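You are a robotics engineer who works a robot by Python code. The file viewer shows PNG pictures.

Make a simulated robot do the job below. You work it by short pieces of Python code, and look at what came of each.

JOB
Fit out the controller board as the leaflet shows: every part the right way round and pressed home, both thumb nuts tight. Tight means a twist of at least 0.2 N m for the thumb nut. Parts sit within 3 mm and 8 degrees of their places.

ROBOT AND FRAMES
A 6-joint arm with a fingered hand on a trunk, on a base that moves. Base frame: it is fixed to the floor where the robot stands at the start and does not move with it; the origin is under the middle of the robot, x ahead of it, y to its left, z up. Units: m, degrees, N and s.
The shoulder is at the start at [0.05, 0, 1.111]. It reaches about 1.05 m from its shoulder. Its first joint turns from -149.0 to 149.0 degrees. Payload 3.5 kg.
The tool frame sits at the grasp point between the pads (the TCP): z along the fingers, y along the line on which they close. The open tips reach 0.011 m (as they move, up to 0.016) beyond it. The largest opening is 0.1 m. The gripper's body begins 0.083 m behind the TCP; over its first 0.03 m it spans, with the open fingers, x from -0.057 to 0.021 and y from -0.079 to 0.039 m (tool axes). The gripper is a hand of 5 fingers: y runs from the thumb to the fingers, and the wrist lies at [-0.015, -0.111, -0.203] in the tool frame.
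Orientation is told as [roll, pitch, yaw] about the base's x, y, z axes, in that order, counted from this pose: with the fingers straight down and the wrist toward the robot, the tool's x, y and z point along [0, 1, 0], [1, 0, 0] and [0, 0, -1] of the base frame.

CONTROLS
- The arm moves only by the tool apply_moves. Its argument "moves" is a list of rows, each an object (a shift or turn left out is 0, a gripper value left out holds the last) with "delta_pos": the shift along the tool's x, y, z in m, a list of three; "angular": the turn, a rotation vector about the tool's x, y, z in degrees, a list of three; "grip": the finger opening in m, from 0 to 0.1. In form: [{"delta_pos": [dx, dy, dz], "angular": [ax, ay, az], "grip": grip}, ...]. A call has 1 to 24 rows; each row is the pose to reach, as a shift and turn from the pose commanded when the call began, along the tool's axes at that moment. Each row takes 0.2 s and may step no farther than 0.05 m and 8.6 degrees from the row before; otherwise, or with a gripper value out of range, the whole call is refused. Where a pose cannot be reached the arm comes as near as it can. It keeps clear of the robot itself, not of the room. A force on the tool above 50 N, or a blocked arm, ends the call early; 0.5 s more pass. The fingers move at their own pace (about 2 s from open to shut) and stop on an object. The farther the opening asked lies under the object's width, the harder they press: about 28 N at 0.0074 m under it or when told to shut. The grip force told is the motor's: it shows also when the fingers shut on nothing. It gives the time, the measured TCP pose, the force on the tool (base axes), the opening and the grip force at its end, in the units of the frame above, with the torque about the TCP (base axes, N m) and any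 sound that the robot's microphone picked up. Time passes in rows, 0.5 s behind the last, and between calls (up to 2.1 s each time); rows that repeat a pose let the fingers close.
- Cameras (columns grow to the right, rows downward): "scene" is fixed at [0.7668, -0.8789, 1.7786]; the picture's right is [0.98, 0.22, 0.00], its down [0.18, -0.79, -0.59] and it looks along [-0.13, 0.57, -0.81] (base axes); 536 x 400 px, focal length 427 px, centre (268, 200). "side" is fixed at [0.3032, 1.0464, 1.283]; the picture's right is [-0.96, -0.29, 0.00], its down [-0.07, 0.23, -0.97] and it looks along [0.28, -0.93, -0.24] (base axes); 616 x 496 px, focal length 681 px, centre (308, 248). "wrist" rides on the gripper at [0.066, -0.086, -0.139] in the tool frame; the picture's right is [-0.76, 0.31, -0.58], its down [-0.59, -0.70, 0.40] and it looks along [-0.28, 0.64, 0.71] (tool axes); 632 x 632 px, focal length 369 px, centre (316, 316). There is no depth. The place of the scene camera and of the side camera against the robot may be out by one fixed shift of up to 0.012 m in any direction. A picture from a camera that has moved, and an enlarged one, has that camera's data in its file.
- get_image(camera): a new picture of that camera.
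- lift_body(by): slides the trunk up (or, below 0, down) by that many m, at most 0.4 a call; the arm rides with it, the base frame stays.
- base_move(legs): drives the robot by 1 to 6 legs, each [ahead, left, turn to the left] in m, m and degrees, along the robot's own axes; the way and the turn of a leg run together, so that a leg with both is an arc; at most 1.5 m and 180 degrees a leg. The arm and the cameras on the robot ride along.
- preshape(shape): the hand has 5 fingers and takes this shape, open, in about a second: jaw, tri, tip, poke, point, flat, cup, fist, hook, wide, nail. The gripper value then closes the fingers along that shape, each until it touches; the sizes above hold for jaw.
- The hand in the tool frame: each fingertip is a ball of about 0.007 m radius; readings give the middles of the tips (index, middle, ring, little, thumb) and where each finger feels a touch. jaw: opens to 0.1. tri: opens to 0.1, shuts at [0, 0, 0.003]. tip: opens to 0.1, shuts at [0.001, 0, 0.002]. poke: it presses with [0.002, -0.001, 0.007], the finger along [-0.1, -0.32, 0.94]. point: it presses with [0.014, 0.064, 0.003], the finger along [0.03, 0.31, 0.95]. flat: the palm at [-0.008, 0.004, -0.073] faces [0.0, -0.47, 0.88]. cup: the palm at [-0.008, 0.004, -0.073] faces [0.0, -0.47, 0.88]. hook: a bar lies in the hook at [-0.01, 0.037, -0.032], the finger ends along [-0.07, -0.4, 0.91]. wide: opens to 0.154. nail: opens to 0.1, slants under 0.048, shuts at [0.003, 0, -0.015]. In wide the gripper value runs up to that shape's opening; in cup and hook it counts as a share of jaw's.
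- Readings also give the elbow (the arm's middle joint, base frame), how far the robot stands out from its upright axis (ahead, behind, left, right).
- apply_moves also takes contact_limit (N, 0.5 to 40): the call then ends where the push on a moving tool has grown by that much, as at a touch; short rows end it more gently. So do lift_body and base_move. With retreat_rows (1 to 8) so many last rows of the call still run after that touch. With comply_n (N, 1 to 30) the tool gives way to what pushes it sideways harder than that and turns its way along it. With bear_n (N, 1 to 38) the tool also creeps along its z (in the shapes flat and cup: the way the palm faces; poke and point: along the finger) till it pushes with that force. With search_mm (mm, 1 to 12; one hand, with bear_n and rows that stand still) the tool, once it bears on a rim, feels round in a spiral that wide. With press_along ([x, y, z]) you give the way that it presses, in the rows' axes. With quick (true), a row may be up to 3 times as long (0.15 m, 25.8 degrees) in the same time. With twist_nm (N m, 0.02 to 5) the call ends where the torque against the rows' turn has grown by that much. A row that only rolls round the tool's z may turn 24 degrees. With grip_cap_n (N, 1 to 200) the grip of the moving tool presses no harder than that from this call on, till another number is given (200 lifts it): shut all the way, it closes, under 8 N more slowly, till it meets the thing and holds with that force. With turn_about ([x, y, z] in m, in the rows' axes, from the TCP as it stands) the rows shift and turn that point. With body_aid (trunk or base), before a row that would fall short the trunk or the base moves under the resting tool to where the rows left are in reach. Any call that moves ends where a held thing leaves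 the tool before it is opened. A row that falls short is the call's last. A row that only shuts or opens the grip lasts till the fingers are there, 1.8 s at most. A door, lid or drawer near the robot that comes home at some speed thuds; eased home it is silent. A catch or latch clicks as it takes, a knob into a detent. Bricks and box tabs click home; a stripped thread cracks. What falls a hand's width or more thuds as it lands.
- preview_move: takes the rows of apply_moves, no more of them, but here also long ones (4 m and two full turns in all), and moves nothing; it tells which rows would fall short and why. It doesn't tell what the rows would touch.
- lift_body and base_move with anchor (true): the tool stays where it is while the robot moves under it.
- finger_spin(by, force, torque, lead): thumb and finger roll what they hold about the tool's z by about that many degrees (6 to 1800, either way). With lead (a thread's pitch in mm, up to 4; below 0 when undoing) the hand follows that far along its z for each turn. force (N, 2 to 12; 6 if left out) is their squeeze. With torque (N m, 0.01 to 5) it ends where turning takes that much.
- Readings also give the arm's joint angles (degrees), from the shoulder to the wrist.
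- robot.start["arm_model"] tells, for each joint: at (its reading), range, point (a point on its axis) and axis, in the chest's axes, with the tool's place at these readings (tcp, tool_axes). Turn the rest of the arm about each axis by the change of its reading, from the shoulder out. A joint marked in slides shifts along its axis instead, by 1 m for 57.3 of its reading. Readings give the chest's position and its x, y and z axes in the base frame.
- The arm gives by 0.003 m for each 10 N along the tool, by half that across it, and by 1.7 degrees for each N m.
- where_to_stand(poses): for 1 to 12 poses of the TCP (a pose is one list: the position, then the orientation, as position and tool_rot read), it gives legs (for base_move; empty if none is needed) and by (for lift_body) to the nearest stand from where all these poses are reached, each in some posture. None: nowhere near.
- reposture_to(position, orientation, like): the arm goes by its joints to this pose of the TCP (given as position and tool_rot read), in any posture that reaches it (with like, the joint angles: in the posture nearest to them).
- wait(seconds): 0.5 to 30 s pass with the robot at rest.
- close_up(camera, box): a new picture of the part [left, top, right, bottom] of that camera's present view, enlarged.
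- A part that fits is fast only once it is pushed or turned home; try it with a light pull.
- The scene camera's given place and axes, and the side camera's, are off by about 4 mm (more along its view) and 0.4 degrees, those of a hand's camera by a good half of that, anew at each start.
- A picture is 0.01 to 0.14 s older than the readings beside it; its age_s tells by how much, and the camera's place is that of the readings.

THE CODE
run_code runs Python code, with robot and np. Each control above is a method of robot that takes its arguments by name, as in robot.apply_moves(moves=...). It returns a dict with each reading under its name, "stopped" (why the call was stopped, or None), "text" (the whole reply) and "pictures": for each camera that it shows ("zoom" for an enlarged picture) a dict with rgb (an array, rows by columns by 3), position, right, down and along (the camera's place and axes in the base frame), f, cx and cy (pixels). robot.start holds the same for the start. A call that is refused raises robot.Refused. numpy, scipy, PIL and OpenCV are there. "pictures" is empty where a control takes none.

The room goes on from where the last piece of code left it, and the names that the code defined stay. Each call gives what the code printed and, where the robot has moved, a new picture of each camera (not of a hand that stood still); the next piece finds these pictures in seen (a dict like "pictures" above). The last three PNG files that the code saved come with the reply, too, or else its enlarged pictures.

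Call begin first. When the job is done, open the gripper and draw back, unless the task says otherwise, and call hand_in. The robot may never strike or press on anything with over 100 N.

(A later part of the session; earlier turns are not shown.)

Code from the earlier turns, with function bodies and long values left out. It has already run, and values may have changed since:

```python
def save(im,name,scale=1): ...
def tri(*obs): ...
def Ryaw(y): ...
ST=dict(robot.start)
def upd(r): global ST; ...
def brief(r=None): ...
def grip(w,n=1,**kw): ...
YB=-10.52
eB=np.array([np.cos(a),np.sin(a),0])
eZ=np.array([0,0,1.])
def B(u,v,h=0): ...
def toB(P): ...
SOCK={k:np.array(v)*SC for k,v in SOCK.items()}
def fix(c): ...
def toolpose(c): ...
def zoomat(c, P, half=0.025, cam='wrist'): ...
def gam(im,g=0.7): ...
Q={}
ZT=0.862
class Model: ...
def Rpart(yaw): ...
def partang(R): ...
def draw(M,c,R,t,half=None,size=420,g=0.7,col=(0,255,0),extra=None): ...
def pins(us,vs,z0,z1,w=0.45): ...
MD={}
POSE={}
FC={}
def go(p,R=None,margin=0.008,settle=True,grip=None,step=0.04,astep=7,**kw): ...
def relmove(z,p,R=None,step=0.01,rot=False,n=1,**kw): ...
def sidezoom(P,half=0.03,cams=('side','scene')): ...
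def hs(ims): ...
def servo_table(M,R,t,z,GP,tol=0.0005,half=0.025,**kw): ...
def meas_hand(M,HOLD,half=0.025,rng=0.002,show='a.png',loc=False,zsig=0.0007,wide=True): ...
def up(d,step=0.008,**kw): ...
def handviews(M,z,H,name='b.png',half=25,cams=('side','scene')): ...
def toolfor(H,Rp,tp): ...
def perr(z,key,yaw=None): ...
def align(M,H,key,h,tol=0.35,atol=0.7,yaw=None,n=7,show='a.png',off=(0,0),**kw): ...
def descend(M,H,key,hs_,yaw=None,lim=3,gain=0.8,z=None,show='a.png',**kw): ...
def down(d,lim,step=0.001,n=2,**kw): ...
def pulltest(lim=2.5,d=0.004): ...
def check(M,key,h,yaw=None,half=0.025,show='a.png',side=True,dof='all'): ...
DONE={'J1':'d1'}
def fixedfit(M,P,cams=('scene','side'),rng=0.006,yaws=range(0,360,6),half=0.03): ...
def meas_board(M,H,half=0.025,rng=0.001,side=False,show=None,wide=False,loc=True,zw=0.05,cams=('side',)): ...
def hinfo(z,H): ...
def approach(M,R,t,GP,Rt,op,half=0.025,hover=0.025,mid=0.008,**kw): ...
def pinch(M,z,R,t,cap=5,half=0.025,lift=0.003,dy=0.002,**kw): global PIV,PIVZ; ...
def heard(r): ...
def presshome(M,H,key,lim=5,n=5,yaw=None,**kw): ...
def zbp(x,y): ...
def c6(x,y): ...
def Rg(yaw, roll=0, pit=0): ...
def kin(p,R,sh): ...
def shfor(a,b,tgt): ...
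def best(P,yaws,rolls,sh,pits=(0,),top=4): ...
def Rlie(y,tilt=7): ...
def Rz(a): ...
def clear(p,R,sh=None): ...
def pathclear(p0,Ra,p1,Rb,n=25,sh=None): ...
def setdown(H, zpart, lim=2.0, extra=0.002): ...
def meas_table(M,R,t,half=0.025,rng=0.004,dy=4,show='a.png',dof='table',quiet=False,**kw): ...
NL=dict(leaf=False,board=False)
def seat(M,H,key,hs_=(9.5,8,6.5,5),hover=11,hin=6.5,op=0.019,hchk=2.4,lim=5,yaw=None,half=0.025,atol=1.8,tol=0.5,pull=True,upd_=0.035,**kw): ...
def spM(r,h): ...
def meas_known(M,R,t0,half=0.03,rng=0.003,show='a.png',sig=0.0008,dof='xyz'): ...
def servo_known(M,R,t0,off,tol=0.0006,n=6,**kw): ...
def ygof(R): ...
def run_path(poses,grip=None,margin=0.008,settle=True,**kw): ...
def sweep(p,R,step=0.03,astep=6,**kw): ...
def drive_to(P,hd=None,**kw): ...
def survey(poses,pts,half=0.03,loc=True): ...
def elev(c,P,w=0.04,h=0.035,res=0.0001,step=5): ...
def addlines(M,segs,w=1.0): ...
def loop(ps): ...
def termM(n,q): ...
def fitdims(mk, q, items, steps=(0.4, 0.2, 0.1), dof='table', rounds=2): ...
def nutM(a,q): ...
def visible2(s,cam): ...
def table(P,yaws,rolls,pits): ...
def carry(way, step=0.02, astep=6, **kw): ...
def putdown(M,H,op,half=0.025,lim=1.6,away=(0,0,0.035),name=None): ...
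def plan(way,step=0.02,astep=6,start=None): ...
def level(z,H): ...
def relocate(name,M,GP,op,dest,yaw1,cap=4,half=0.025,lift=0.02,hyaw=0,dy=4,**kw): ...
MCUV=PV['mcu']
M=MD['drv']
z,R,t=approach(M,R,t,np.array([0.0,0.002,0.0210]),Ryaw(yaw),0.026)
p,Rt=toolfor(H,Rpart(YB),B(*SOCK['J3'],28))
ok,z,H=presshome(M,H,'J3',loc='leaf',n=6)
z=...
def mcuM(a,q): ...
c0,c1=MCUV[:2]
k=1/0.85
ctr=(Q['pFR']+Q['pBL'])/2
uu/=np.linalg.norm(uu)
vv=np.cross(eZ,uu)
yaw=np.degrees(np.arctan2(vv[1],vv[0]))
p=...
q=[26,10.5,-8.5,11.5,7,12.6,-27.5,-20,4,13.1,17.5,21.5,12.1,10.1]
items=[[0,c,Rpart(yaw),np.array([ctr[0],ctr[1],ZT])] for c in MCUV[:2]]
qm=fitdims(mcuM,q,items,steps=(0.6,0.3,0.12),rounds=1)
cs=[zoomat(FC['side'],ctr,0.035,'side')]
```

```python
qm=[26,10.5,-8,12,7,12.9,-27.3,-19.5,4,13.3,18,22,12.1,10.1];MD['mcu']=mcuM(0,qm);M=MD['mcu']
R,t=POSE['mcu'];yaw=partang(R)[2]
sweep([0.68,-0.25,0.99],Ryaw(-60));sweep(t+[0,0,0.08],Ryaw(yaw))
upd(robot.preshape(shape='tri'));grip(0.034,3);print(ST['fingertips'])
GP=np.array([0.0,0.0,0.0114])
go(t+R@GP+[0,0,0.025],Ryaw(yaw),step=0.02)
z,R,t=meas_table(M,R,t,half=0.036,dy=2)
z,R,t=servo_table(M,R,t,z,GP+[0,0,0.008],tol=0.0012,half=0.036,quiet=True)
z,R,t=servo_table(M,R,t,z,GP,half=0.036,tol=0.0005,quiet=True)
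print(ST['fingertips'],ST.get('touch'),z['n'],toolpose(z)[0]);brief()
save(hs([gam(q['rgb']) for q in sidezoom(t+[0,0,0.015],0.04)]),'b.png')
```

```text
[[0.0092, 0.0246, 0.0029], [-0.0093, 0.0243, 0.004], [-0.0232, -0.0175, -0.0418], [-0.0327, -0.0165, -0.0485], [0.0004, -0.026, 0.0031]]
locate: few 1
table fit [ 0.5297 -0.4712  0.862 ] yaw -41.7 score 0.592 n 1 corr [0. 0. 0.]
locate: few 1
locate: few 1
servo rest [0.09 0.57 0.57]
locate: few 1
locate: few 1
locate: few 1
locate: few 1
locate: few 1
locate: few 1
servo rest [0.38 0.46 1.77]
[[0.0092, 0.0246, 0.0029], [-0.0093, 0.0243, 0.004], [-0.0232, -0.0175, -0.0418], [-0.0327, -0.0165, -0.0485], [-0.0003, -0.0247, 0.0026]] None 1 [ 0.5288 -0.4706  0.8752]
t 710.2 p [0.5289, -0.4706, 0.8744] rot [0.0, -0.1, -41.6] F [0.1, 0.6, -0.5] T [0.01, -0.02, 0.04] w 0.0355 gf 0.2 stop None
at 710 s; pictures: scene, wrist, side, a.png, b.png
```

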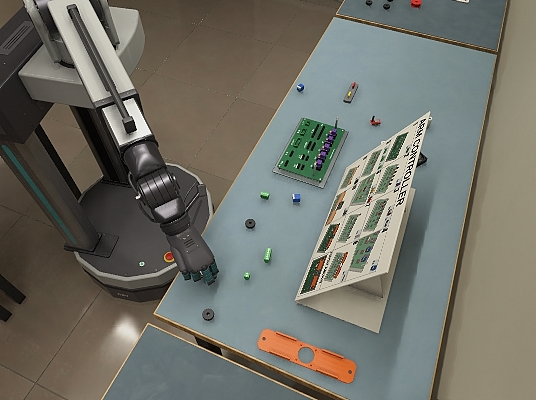

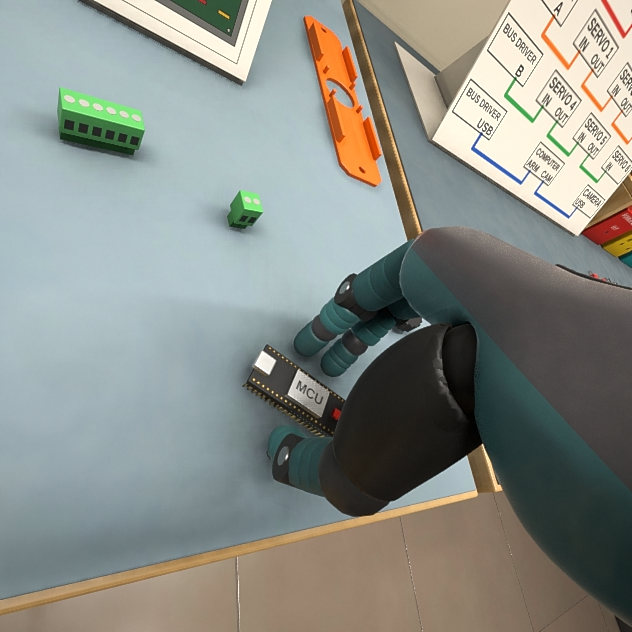

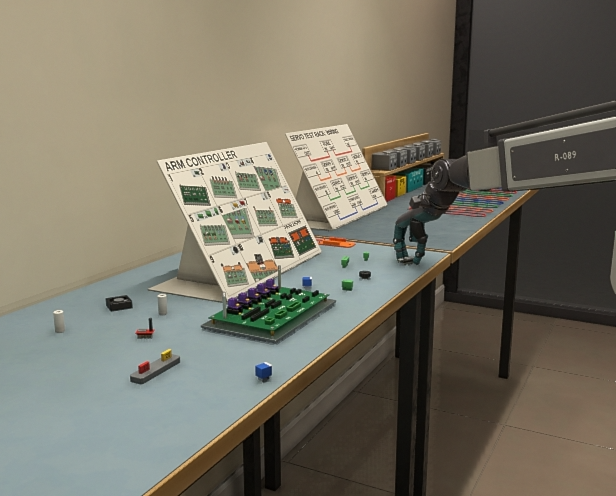

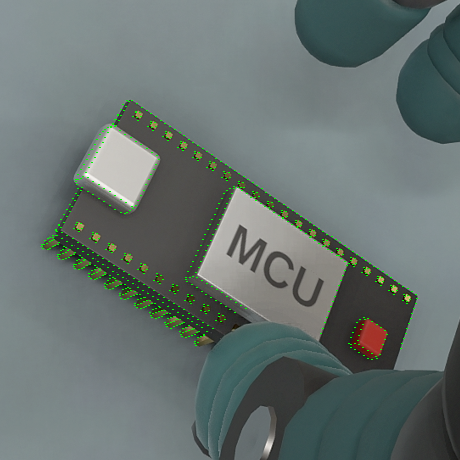

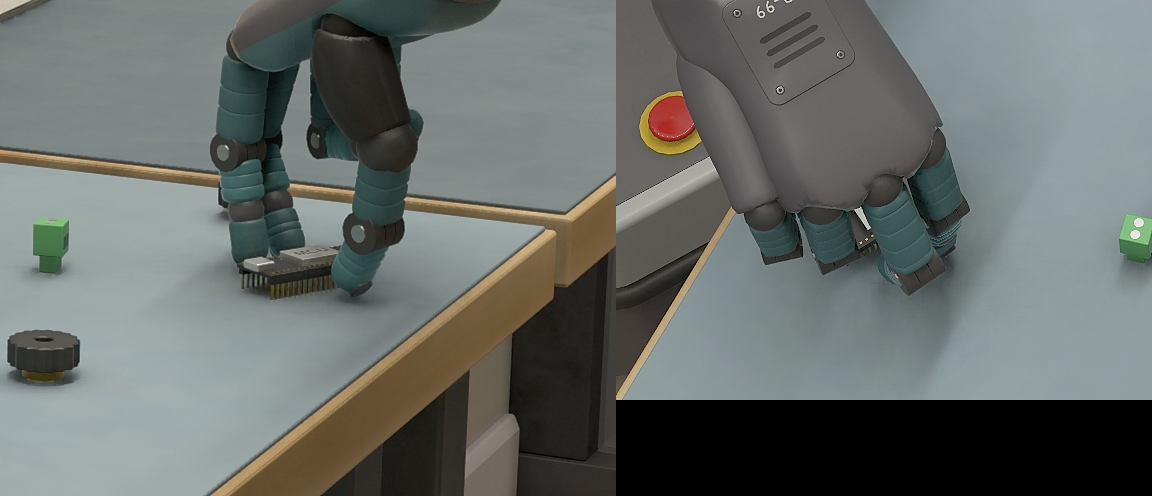

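```python
r=down(0.005,1.5,step=0.0007);print(r.get('touch'))
up(0.0005)
z,R,t=meas_table(M,R,t,half=0.036,dy=0,rng=0.002,**NL);p,Rt=toolpose(z);print(p,Rt.T@(t-p)*1000,ST.get('touch'))
z,H=pinch(M,z,R,t,cap=5,half=0.036,dy=0.001,lift=0.004)
for i in range(2):
    upd(robot.wait(seconds=5));z,H=meas_board(M,H,half=0.036,loc=False,show='a.png',zw=0.005);hinfo(z,H)
print(ST['fingertips']);handviews(M,z,H,half=40,cams=('side',))
```

```text
down [0.5277, -0.4709, 0.873] F [-0.3, 0.1, -1.2] stopped in row 5: the force on the tool changed by as much as was asked; the commanded pose now lies on the row's line, as far along as the tool got []
None
table fit [ 0.5285 -0.4699  0.862 ] yaw -41.52 score 0.516 n 0 corr [0. 0. 0.]
[ 0.5277 -0.4708  0.8719] [ 1.274  -0.0264  9.9   ] None
hold [ 1.66 -2.09  9.92] ang [  1.18   0.59 -44.57] score 0.565 w 0.017 gf 5.1 touch [[0.009, 0.009, 0.0045], [-0.0085, 0.0084, 0.0039], [0.0001, -0.0114, 0.0033]]
hold [ 1.51 -2.08 10.22] ang [ -0.47   1.1  -44.59] score 0.565 w 0.0155 gf 4.9 touch [[0.0086, 0.0083, 0.0046], [-0.0087, 0.0086, 0.0037], [-0.0005, -0.0114, 0.0025]]
hold [ 1.38 -1.87 10.5 ] ang [ -0.66   0.9  -44.59] score 0.57 w 0.0155 gf 4.7 touch [[0.0096, 0.0091, 0.0041], [-0.0072, 0.0076, 0.0038], [-0.0001, -0.0119, 0.0036]]
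[[0.0093, 0.0153, 0.0037], [-0.0088, 0.0141, 0.0041], [-0.0234, -0.0188, -0.0528], [-0.0324, -0.0173, -0.0608], [0.0008, -0.0175, 0.0036]]
at 724 s; pictures: scene, wrist, side, a.png, b.png
```

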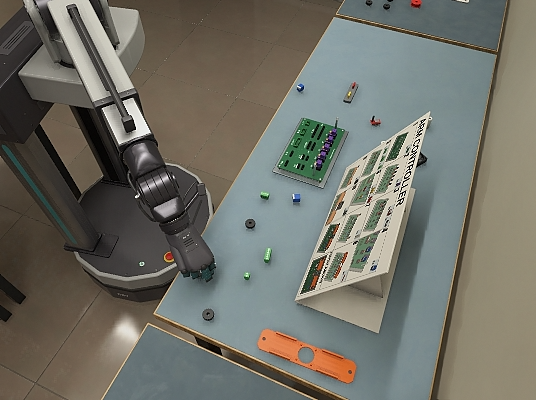

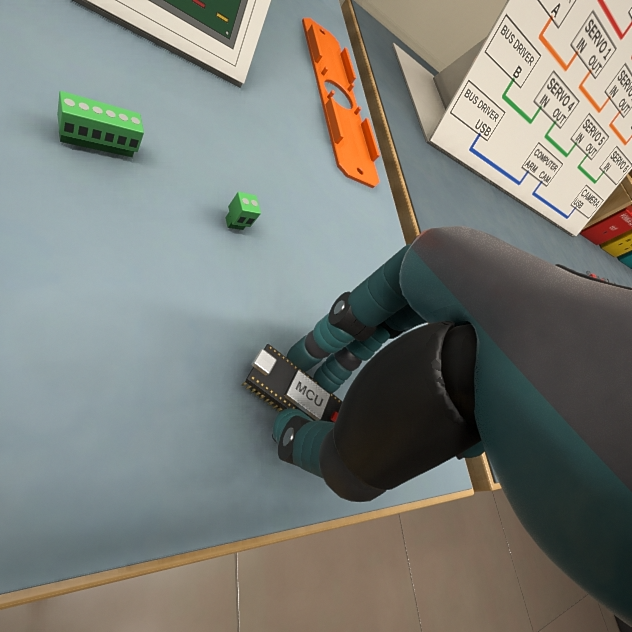

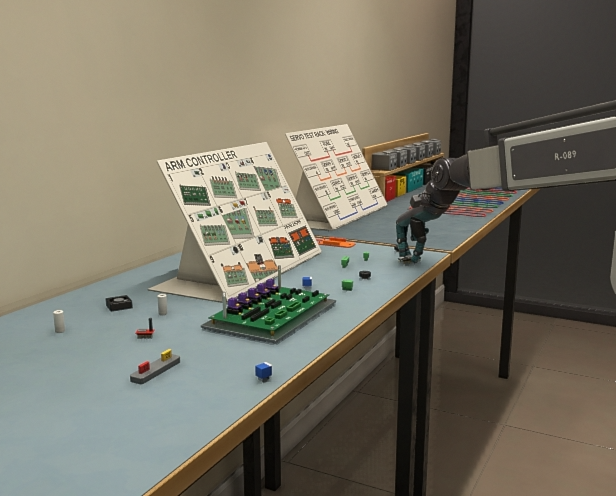

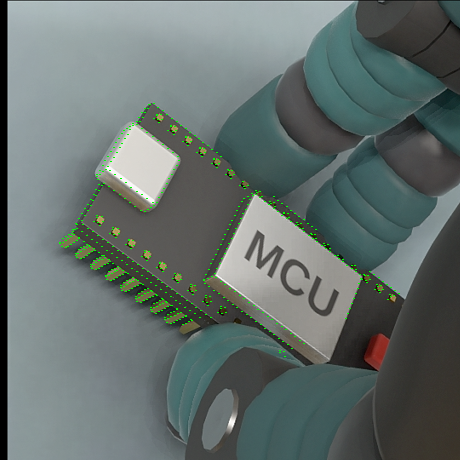

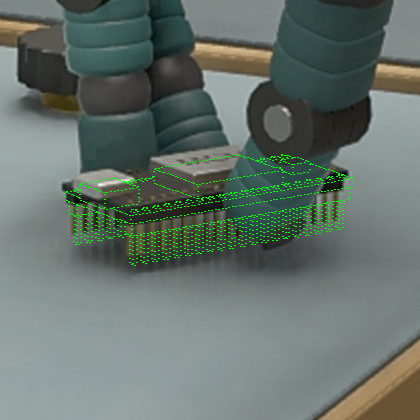

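```python
up(0.042,0.015)
sweep([0.665,-0.15,0.925],Ryaw(-15),step=0.025)
p,Rt=toolfor(H,Rpart(YB),B(-62,-12,28));go(p,Rt,step=0.025)
p,Rt=toolfor(H,Rpart(YB),B(*SOCK['MCU'],20));go(p,Rt,step=0.012,contact_limit=3)
z,H=meas_board(M,H,half=0.036,side=True,zw=0.001,rng=0.002,wide=True,show='b.png');hinfo(z,H);PIVZ=(H[1]+H[0]@PIV)[2];print(PIVZ)
z,H=align(M,H,'MCU',11.5,atol=0.7,n=6,tol=0.4,half=0.036,side=True)
```

```text
hold [ 1.47 -2.05 10.23] ang [  0.09   0.26 -10.49] score 0.493 w 0.0154 gf 5.2 touch [[0.0088, 0.0087, 0.004], [-0.0079, 0.0077, 0.0047], [0.0, -0.0118, 0.0027]]
0.003320997996573374
MCU off u,v,h [-0.39 -1.14 19.78] ang [-0.16  0.07  0.1 ] score 0.492 n 9 F [0.5, 0.3, -0.4] w 0.0154 gf 5.2
MCU off u,v,h [-0.47 -1.29 11.4 ] ang [-0.05  0.03  0.09] score 0.489 n 9 F [-0.9, -0.2, -0.1] w 0.0154 gf 5.0
MCU off u,v,h [ 0.16 -0.05 10.94] ang [0.11 0.03 0.04] score 0.478 n 9 F [0.2, -0.4, -0.3] w 0.0154 gf 5.2
at 734 s; pictures: scene, wrist, side, b.png, a.png
```

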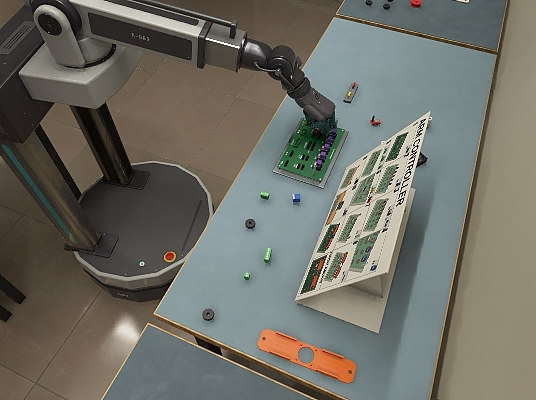

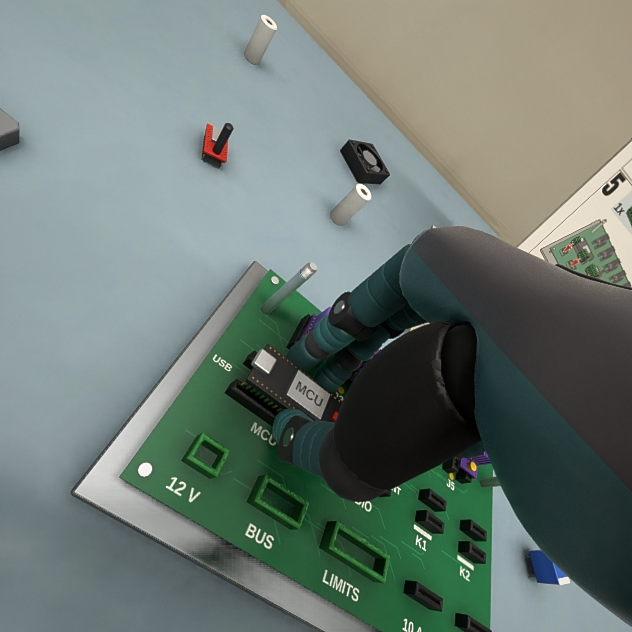

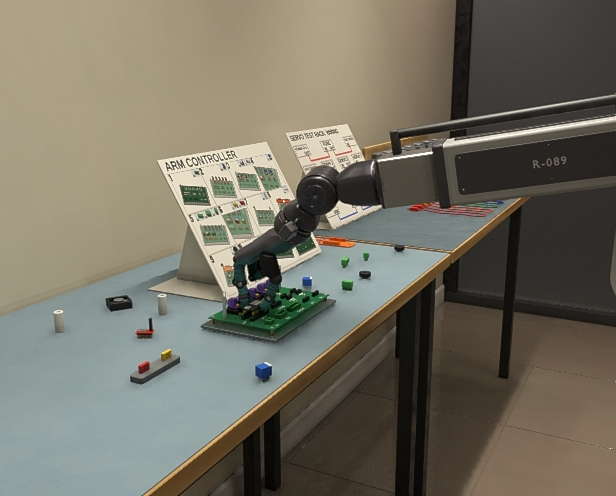

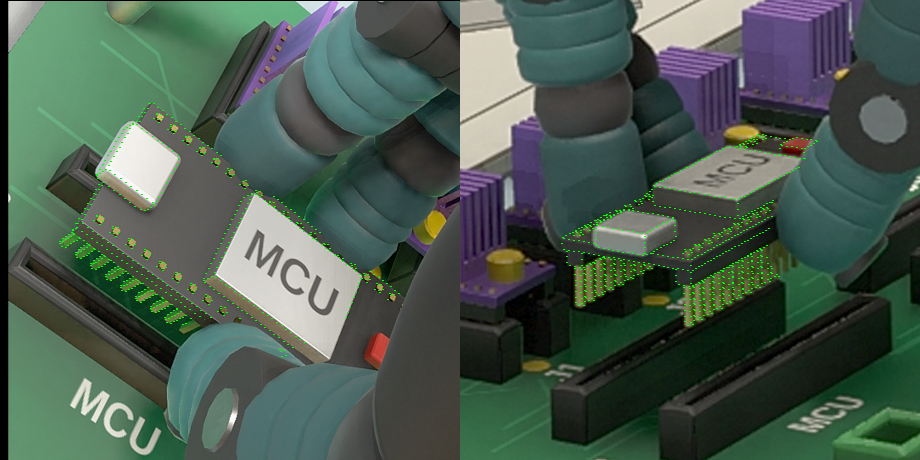

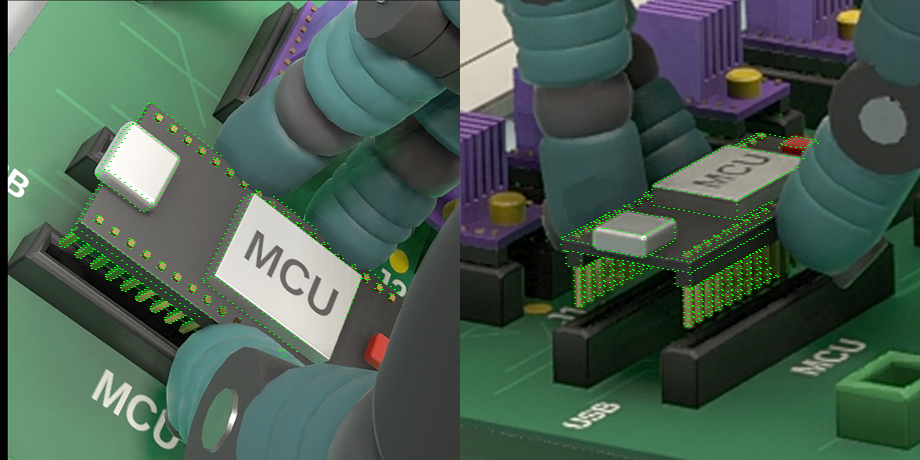

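```python
import inspect
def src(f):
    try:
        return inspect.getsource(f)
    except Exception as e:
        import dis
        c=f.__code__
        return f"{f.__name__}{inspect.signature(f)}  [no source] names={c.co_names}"
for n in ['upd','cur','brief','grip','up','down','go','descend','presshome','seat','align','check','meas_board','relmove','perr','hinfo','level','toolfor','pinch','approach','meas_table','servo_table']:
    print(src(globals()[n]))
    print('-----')
```

```text
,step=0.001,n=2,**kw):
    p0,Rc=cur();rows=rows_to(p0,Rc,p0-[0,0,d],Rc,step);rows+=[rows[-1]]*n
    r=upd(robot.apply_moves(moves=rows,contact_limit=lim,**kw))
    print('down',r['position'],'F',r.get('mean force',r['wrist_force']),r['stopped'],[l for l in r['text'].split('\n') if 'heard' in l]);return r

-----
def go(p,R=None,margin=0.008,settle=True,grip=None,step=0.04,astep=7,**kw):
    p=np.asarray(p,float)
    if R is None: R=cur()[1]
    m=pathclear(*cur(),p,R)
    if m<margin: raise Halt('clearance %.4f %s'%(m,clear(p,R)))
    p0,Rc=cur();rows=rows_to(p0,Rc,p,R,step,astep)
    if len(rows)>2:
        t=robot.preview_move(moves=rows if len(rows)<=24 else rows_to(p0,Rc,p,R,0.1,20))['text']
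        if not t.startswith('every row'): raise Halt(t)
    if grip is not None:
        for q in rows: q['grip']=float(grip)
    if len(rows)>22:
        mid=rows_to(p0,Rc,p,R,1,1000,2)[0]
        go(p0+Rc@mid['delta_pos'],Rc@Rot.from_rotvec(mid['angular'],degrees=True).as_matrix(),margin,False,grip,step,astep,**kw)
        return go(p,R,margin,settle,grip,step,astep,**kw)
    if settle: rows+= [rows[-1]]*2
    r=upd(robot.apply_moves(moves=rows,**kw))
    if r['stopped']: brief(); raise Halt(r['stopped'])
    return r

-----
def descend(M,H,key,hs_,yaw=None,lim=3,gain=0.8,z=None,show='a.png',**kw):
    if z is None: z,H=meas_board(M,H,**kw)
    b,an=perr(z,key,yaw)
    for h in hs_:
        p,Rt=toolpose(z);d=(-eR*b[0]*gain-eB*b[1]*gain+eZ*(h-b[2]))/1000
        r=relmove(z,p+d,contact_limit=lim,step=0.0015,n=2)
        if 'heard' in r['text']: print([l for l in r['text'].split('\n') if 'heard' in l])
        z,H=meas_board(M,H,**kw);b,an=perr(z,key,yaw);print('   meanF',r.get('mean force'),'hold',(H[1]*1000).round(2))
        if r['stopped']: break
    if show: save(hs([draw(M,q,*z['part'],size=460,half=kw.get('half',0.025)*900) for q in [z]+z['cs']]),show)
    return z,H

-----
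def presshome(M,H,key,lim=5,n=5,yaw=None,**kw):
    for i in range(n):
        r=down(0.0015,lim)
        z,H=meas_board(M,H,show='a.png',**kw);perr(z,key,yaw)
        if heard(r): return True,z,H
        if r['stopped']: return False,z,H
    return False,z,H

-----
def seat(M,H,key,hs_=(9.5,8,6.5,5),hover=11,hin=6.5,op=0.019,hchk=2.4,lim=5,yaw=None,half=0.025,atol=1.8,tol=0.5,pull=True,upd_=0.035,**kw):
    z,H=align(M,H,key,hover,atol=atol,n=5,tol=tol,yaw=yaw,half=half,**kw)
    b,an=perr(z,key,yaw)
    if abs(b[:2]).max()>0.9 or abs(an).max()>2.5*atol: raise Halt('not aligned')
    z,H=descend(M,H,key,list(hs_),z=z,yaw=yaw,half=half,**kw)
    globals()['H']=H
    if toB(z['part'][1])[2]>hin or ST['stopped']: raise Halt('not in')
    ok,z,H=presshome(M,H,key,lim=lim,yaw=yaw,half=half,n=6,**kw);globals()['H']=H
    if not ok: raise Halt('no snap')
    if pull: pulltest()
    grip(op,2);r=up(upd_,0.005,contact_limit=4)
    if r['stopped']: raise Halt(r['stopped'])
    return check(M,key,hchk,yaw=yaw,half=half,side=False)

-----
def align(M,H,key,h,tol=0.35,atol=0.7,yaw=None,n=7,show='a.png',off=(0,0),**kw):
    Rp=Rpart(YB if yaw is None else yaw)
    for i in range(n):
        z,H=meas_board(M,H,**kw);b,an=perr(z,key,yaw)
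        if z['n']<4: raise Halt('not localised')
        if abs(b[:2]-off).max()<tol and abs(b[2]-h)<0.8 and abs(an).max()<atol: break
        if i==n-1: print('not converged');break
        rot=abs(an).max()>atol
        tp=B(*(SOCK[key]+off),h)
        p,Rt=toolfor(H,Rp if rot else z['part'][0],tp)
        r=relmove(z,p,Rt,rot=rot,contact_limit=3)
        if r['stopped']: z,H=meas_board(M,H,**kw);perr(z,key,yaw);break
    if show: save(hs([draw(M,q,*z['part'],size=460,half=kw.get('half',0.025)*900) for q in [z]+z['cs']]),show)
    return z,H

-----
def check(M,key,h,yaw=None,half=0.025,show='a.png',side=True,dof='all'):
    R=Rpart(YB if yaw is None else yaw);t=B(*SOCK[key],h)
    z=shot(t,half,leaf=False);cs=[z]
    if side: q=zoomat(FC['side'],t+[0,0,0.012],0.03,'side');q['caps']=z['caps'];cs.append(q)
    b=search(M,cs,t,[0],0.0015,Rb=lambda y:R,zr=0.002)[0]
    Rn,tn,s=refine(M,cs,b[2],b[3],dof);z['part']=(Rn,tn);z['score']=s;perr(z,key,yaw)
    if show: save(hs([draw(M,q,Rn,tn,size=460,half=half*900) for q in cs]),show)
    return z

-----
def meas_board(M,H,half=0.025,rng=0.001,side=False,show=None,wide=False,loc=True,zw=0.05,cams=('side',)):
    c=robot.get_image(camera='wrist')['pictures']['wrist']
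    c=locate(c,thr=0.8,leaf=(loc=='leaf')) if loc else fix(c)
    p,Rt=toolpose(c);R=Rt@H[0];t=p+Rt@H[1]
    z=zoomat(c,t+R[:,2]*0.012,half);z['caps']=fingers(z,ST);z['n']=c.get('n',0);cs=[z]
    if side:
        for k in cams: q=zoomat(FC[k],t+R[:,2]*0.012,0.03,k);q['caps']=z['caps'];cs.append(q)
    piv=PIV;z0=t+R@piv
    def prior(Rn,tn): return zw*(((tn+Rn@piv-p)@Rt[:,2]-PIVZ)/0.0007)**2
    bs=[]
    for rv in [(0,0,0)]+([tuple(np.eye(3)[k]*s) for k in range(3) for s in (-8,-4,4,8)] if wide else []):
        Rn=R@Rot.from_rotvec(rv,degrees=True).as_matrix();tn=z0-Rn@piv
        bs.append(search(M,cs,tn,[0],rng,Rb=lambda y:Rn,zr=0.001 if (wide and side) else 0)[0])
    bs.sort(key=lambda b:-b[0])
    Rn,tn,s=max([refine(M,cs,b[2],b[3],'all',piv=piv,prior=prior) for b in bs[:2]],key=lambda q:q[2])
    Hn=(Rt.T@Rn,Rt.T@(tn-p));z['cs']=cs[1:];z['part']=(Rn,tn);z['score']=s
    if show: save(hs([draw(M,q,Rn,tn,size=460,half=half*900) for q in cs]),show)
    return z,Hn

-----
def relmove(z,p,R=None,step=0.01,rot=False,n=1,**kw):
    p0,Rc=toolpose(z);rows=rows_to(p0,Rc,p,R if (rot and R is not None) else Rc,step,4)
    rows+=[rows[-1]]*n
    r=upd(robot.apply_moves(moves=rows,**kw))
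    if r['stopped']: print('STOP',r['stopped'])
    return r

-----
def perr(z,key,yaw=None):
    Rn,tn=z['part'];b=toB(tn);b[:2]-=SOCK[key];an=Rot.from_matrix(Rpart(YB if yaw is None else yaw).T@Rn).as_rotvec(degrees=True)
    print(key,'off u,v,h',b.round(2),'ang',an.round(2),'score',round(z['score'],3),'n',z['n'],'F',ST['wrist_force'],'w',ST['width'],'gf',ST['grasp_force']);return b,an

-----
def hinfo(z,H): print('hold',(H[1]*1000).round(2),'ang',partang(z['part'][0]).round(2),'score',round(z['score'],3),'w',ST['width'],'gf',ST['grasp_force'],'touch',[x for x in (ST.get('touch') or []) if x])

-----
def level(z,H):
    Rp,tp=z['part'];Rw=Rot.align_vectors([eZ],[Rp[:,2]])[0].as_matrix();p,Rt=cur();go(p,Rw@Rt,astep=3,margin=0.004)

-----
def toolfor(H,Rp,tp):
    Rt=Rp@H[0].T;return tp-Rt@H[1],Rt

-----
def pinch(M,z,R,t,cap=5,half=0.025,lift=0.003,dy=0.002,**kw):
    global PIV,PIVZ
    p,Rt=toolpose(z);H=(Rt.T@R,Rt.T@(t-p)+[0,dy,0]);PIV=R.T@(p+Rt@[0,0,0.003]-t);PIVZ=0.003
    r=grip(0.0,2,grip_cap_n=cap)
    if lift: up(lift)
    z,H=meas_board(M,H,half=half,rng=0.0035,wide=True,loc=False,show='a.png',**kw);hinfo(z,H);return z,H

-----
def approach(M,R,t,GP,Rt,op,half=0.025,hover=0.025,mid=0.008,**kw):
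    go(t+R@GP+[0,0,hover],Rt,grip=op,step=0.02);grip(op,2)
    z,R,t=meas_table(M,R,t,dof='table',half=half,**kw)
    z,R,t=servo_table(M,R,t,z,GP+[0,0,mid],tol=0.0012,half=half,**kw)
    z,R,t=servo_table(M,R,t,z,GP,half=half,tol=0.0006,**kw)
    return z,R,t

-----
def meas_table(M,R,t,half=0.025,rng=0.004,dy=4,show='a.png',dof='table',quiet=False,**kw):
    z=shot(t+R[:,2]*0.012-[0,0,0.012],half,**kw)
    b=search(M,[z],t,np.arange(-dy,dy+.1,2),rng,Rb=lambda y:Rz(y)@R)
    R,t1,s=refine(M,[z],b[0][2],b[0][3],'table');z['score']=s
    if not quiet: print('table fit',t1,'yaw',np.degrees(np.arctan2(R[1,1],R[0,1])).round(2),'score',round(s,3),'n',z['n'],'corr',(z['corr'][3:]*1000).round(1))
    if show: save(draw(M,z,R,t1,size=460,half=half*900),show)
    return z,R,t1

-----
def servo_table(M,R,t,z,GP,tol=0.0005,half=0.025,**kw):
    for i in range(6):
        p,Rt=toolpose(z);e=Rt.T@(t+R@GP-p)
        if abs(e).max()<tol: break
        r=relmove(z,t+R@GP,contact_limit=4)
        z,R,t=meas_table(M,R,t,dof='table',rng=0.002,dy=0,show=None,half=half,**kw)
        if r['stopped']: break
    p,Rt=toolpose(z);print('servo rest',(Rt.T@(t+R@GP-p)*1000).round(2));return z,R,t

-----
at 734 s; pictures: none, as the robot has not moved
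```

```python
z,H=meas_board(M,H,half=0.036,side=True,show='b.png');perr(z,'MCU');hinfo(z,H)
z,H=descend(M,H,'MCU',[9.5,8.2,7.0],z=z,half=0.036,side=True)
brief()
```

```text
MCU off u,v,h [ 0.15 -0.07 10.95] ang [0.06 0.05 0.07] score 0.477 n 9 F [0.2, -0.4, -0.3] w 0.0154 gf 5.2
hold [ 1.45 -1.92 10.26] ang [  0.05  -0.06 -10.45] score 0.477 w 0.0154 gf 5.2 touch [[0.0088, 0.0088, 0.0044], [-0.008, 0.0078, 0.0051], [0.0, -0.0114, 0.0027]]
MCU off u,v,h [ 0.15 -0.07 10.95] ang [0.06 0.05 0.07] score 0.477 n 9 F [0.2, -0.4, -0.3] w 0.0154 gf 5.2
MCU off u,v,h [0.63 0.03 9.5 ] ang [ 0.05 -1.55  0.17] score 0.494 n 9 F [-1.0, -0.2, -0.4] w 0.0154 gf 5.0
   meanF [-0.04, 0.25, 0.28] hold [ 1.03 -2.01 10.2 ]
MCU off u,v,h [0.48 0.21 8.81] ang [ 1.63 -2.13  0.41] score 0.473 n 9 F [1.9, -0.7, 1.3] w 0.015 gf 5.0
   meanF [0.43, -0.32, 1.06] hold [ 0.81 -1.37 10.02]
MCU off u,v,h [0.1  0.71 7.4 ] ang [-0.24 -3.77  1.49] score 0.4 n 8 F [0.2, -1.2, 2.2] w 0.0151 gf 5.1
   meanF [0.35, -1.03, 2.14] hold [ 0.15 -1.14  9.91]
t 736.6 p [0.7182, 0.0198, 0.8989] rot [0.5, -1.1, -7.6] F [0.2, -1.2, 2.2] T [0.01, 0.0, -0.04] w 0.0151 gf 5.1 stop None
at 737 s; pictures: scene, wrist, side, b.png, a.png
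```

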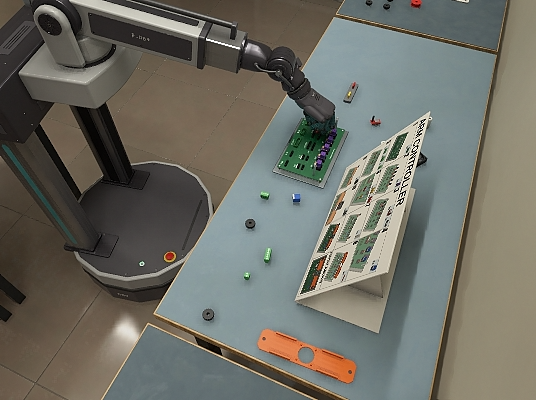

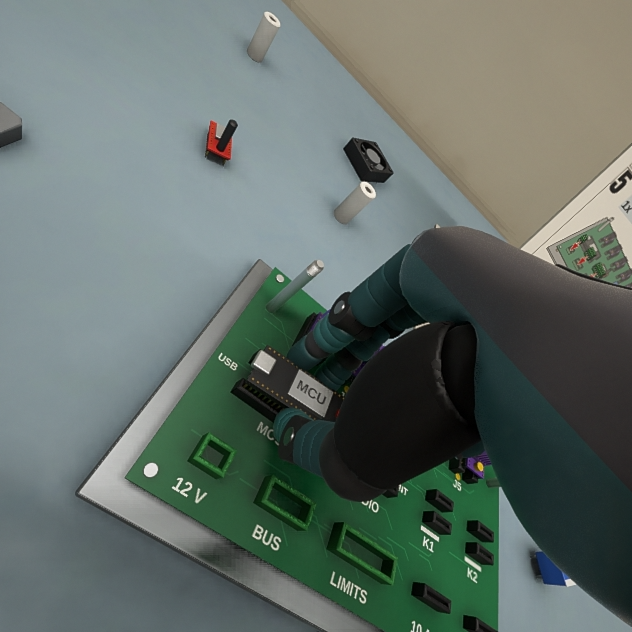

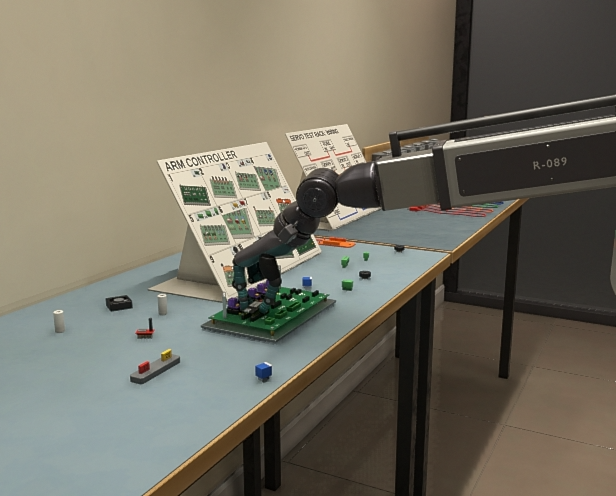

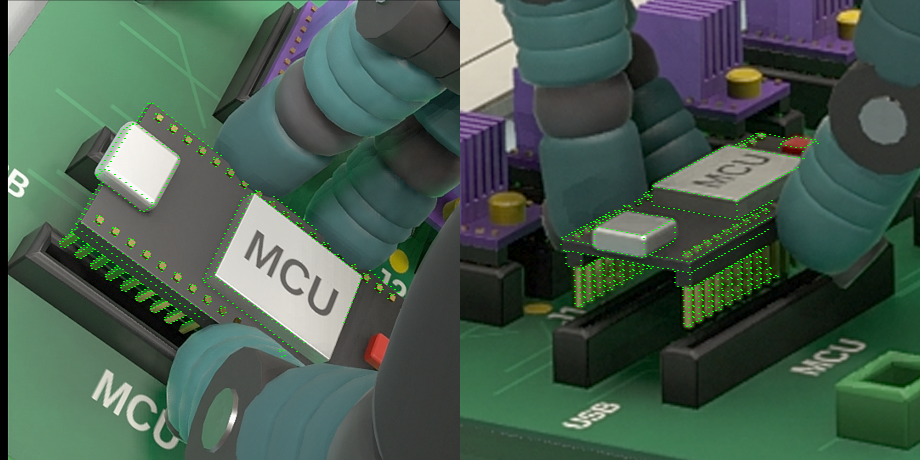

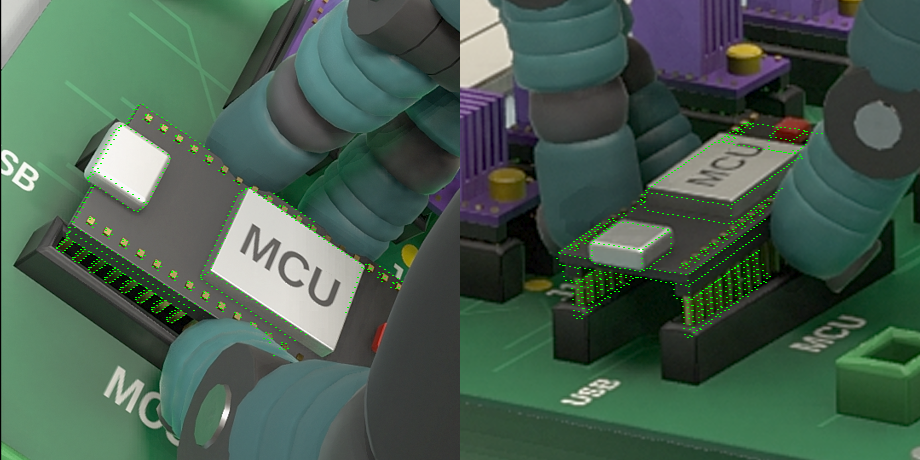

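```python
print(ST['touch'],ST['fingertips'])
Rn,tn=z['part']
q=zoomat(FC['side'],tn+[0,0,0.004],0.025,'side')
c=fix(robot.get_image(camera='wrist')['pictures']['wrist'])
q2=zoomat(c,tn+Rn@[-0.008,-0.008,0.002],0.02)
save(gam(q['rgb'],0.6),'a.png');save(gam(q2['rgb'],0.5),'b.png')
print(M.boxes[:6], len(M.boxes), M.boxes[-1])
p,Rt=toolpose(z)
for f in ST['fingertips']: print(toB(p+Rt@np.array(f)).round(1))
```

```text
[[0.0088, 0.0088, 0.0045], [-0.0083, 0.0093, 0.0026], None, None, [0.0015, -0.0113, 0.0024]] [[0.0093, 0.0153, 0.0037], [-0.0095, 0.0142, 0.0038], [-0.0234, -0.0188, -0.0528], [-0.0324, -0.0173, -0.0608], [0.0008, -0.0175, 0.0036]]
[[-26.    26.   -10.5   10.5    8.5   10.1 ]
 [-25.4   25.4  -10.1   -7.65   6.     8.5 ]
 [-25.4   25.4    7.65  10.1    6.     8.5 ]
 [ -8.    12.    -7.     7.    10.1   12.9 ]
 [-27.3  -19.5   -4.     4.    10.1   13.3 ]
 [ 18.    22.    -2.     2.    10.1   12.1 ]] 46 [23.68 24.58  8.44  9.34  0.   10.7 ]
[-71.7  12.5  14. ]
[-52.9  12.4  13.7]
[-36.6 -20.7  69.5]
[-27.6 -18.9  77.5]
[-61.5 -19.8  13.4]
at 737 s; pictures: a.png, b.png
```

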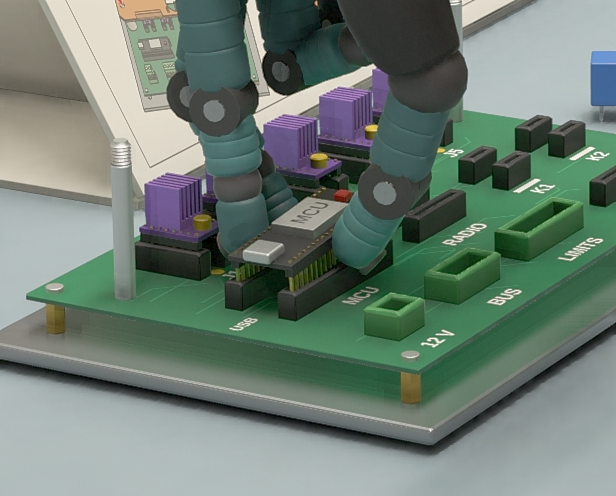

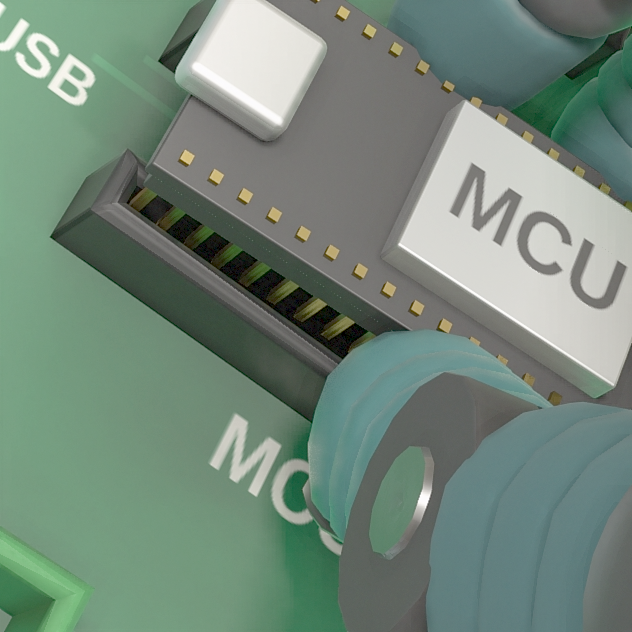

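```python
p,Rt=toolpose(z)
r=relmove(z,p-eB*0.0007,Rz(-1.0)@Rt,rot=True,contact_limit=3,n=2);print(r.get('mean force'),heard(r))
z,H=meas_board(M,H,half=0.036,side=True,show='a.png');perr(z,'MCU');print(ST['touch'])
Rn,tn=z['part']
for u in (-24,24):
    for v in (-8.9,8.9): print((toB(tn+Rn@np.array([u,v,0])/1000)-[-62+u,-4+v,0]).round(2))
```

```text
[2.26, -1.67, 1.66] 
MCU off u,v,h [-0.08  0.52  7.2 ] ang [ 1.18 -1.48  0.16] score 0.409 n 8 F [2.2, -1.3, 1.5] w 0.0155 gf 4.7
[[0.0091, 0.0101, 0.0032], [-0.0079, 0.0095, 0.0028], None, None, [0.0017, -0.0113, 0.0034]]
[0.05 0.46 6.4 ]
[-0.    0.46  6.77]
[0.04 0.59 7.64]
[-0.02  0.58  8.  ]
at 737 s; pictures: scene, wrist, side, a.png
```

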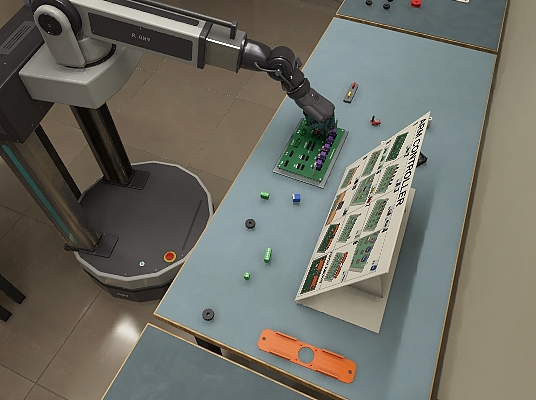

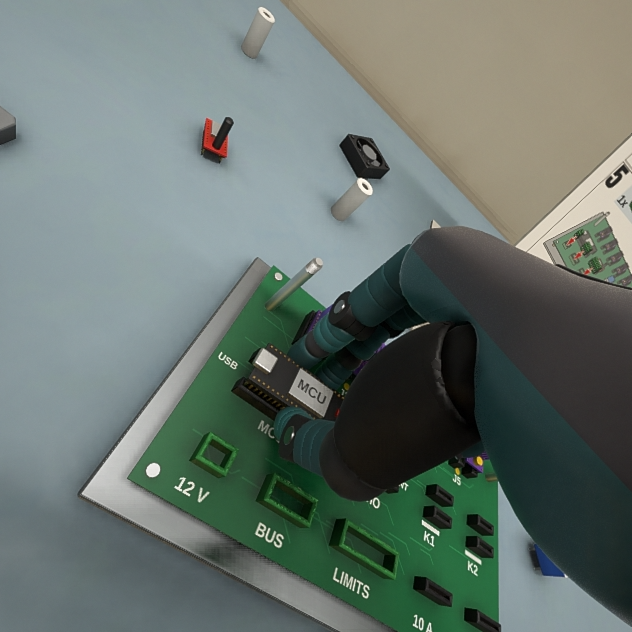

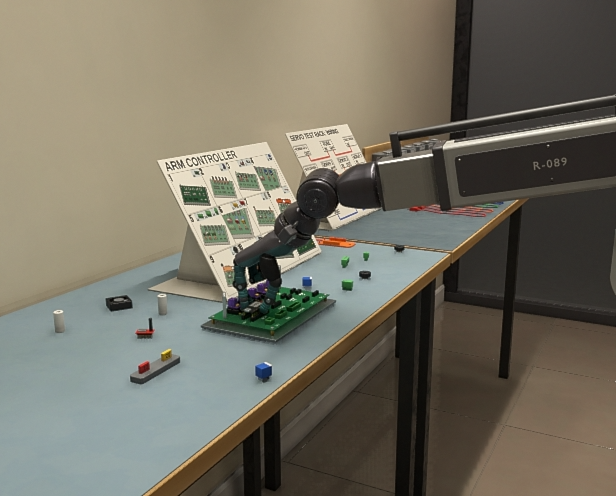

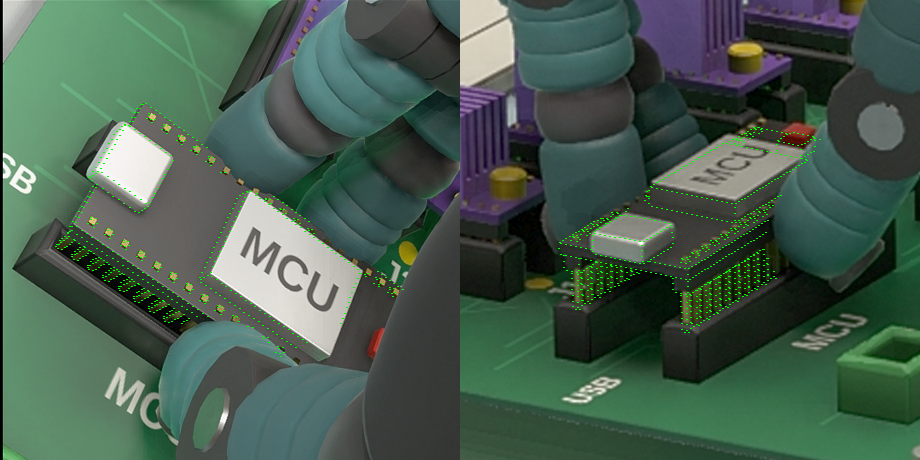

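```python
r=grip(0.027,2);print(heard(r),r['touch'],r['fingertips']);brief()
zz=check(M,'MCU',4,half=0.036,show='a.png')
r=up(0.012,0.004,contact_limit=4);print(r['stopped'],heard(r))
if not r['stopped']:
    r=up(0.03,0.008,contact_limit=4);print(r['stopped'],heard(r))
zz=check(M,'MCU',4,half=0.036,show='b.png')
```

```text
Traceback (most recent call last):
  File "code112", line 1, in <module>
    r=grip(0.027,2);print(heard(r),r['touch'],r['fingertips']);brief()
                                   ~^^^^^^^^^
KeyError: 'touch'
at 739 s; pictures: scene, wrist, side
```

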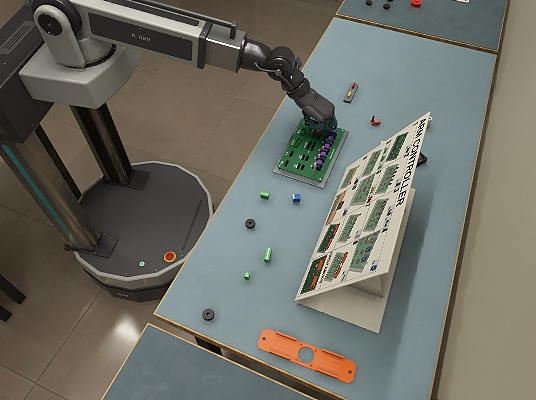

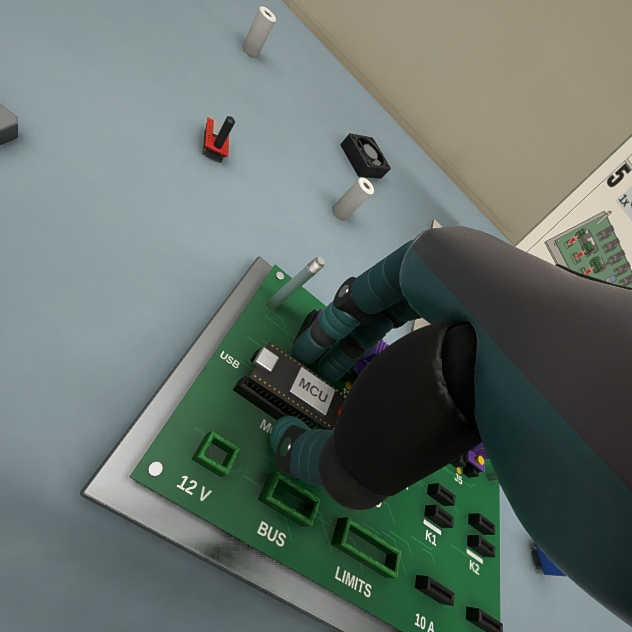

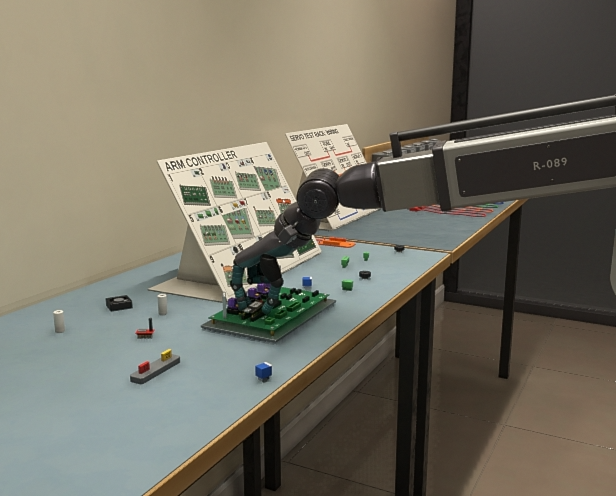

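```python
print(heard(ST),ST['fingertips']);brief()
zz=check(M,'MCU',4,half=0.036,show='a.png')
r=up(0.012,0.004,contact_limit=4);print(r['stopped'],heard(r))
if not r['stopped']:
    r=up(0.03,0.008,contact_limit=4);print(r['stopped'],heard(r))
zz=check(M,'MCU',4,half=0.036,show='b.png')
```

```text
[[0.0081, 0.0202, 0.0029], [-0.009, 0.0209, 0.0032], [-0.0221, -0.0167, -0.0424], [-0.0336, -0.016, -0.0491], [0.0002, -0.0226, 0.0029]]
t 739.3 p [0.7174, 0.0192, 0.8993] rot [0.5, -1.0, -8.6] F [1.3, -0.1, 0.6] T [-0.01, -0.01, -0.01] w 0.0299 gf 0.0 stop None
MCU off u,v,h [-0.19  0.12  8.09] ang [ 1.47 -3.96 -0.19] score 0.465 n 8 F [1.3, -0.1, 0.6] w 0.0299 gf 0.0
None 
None 
MCU off u,v,h [-0.24  0.04  8.16] ang [ 1.47 -3.78 -0.23] score 0.489 n 13 F [0.1, -0.6, 0.0] w 0.0299 gf 0.1
at 742 s; pictures: scene, wrist, side, a.png, b.png
```

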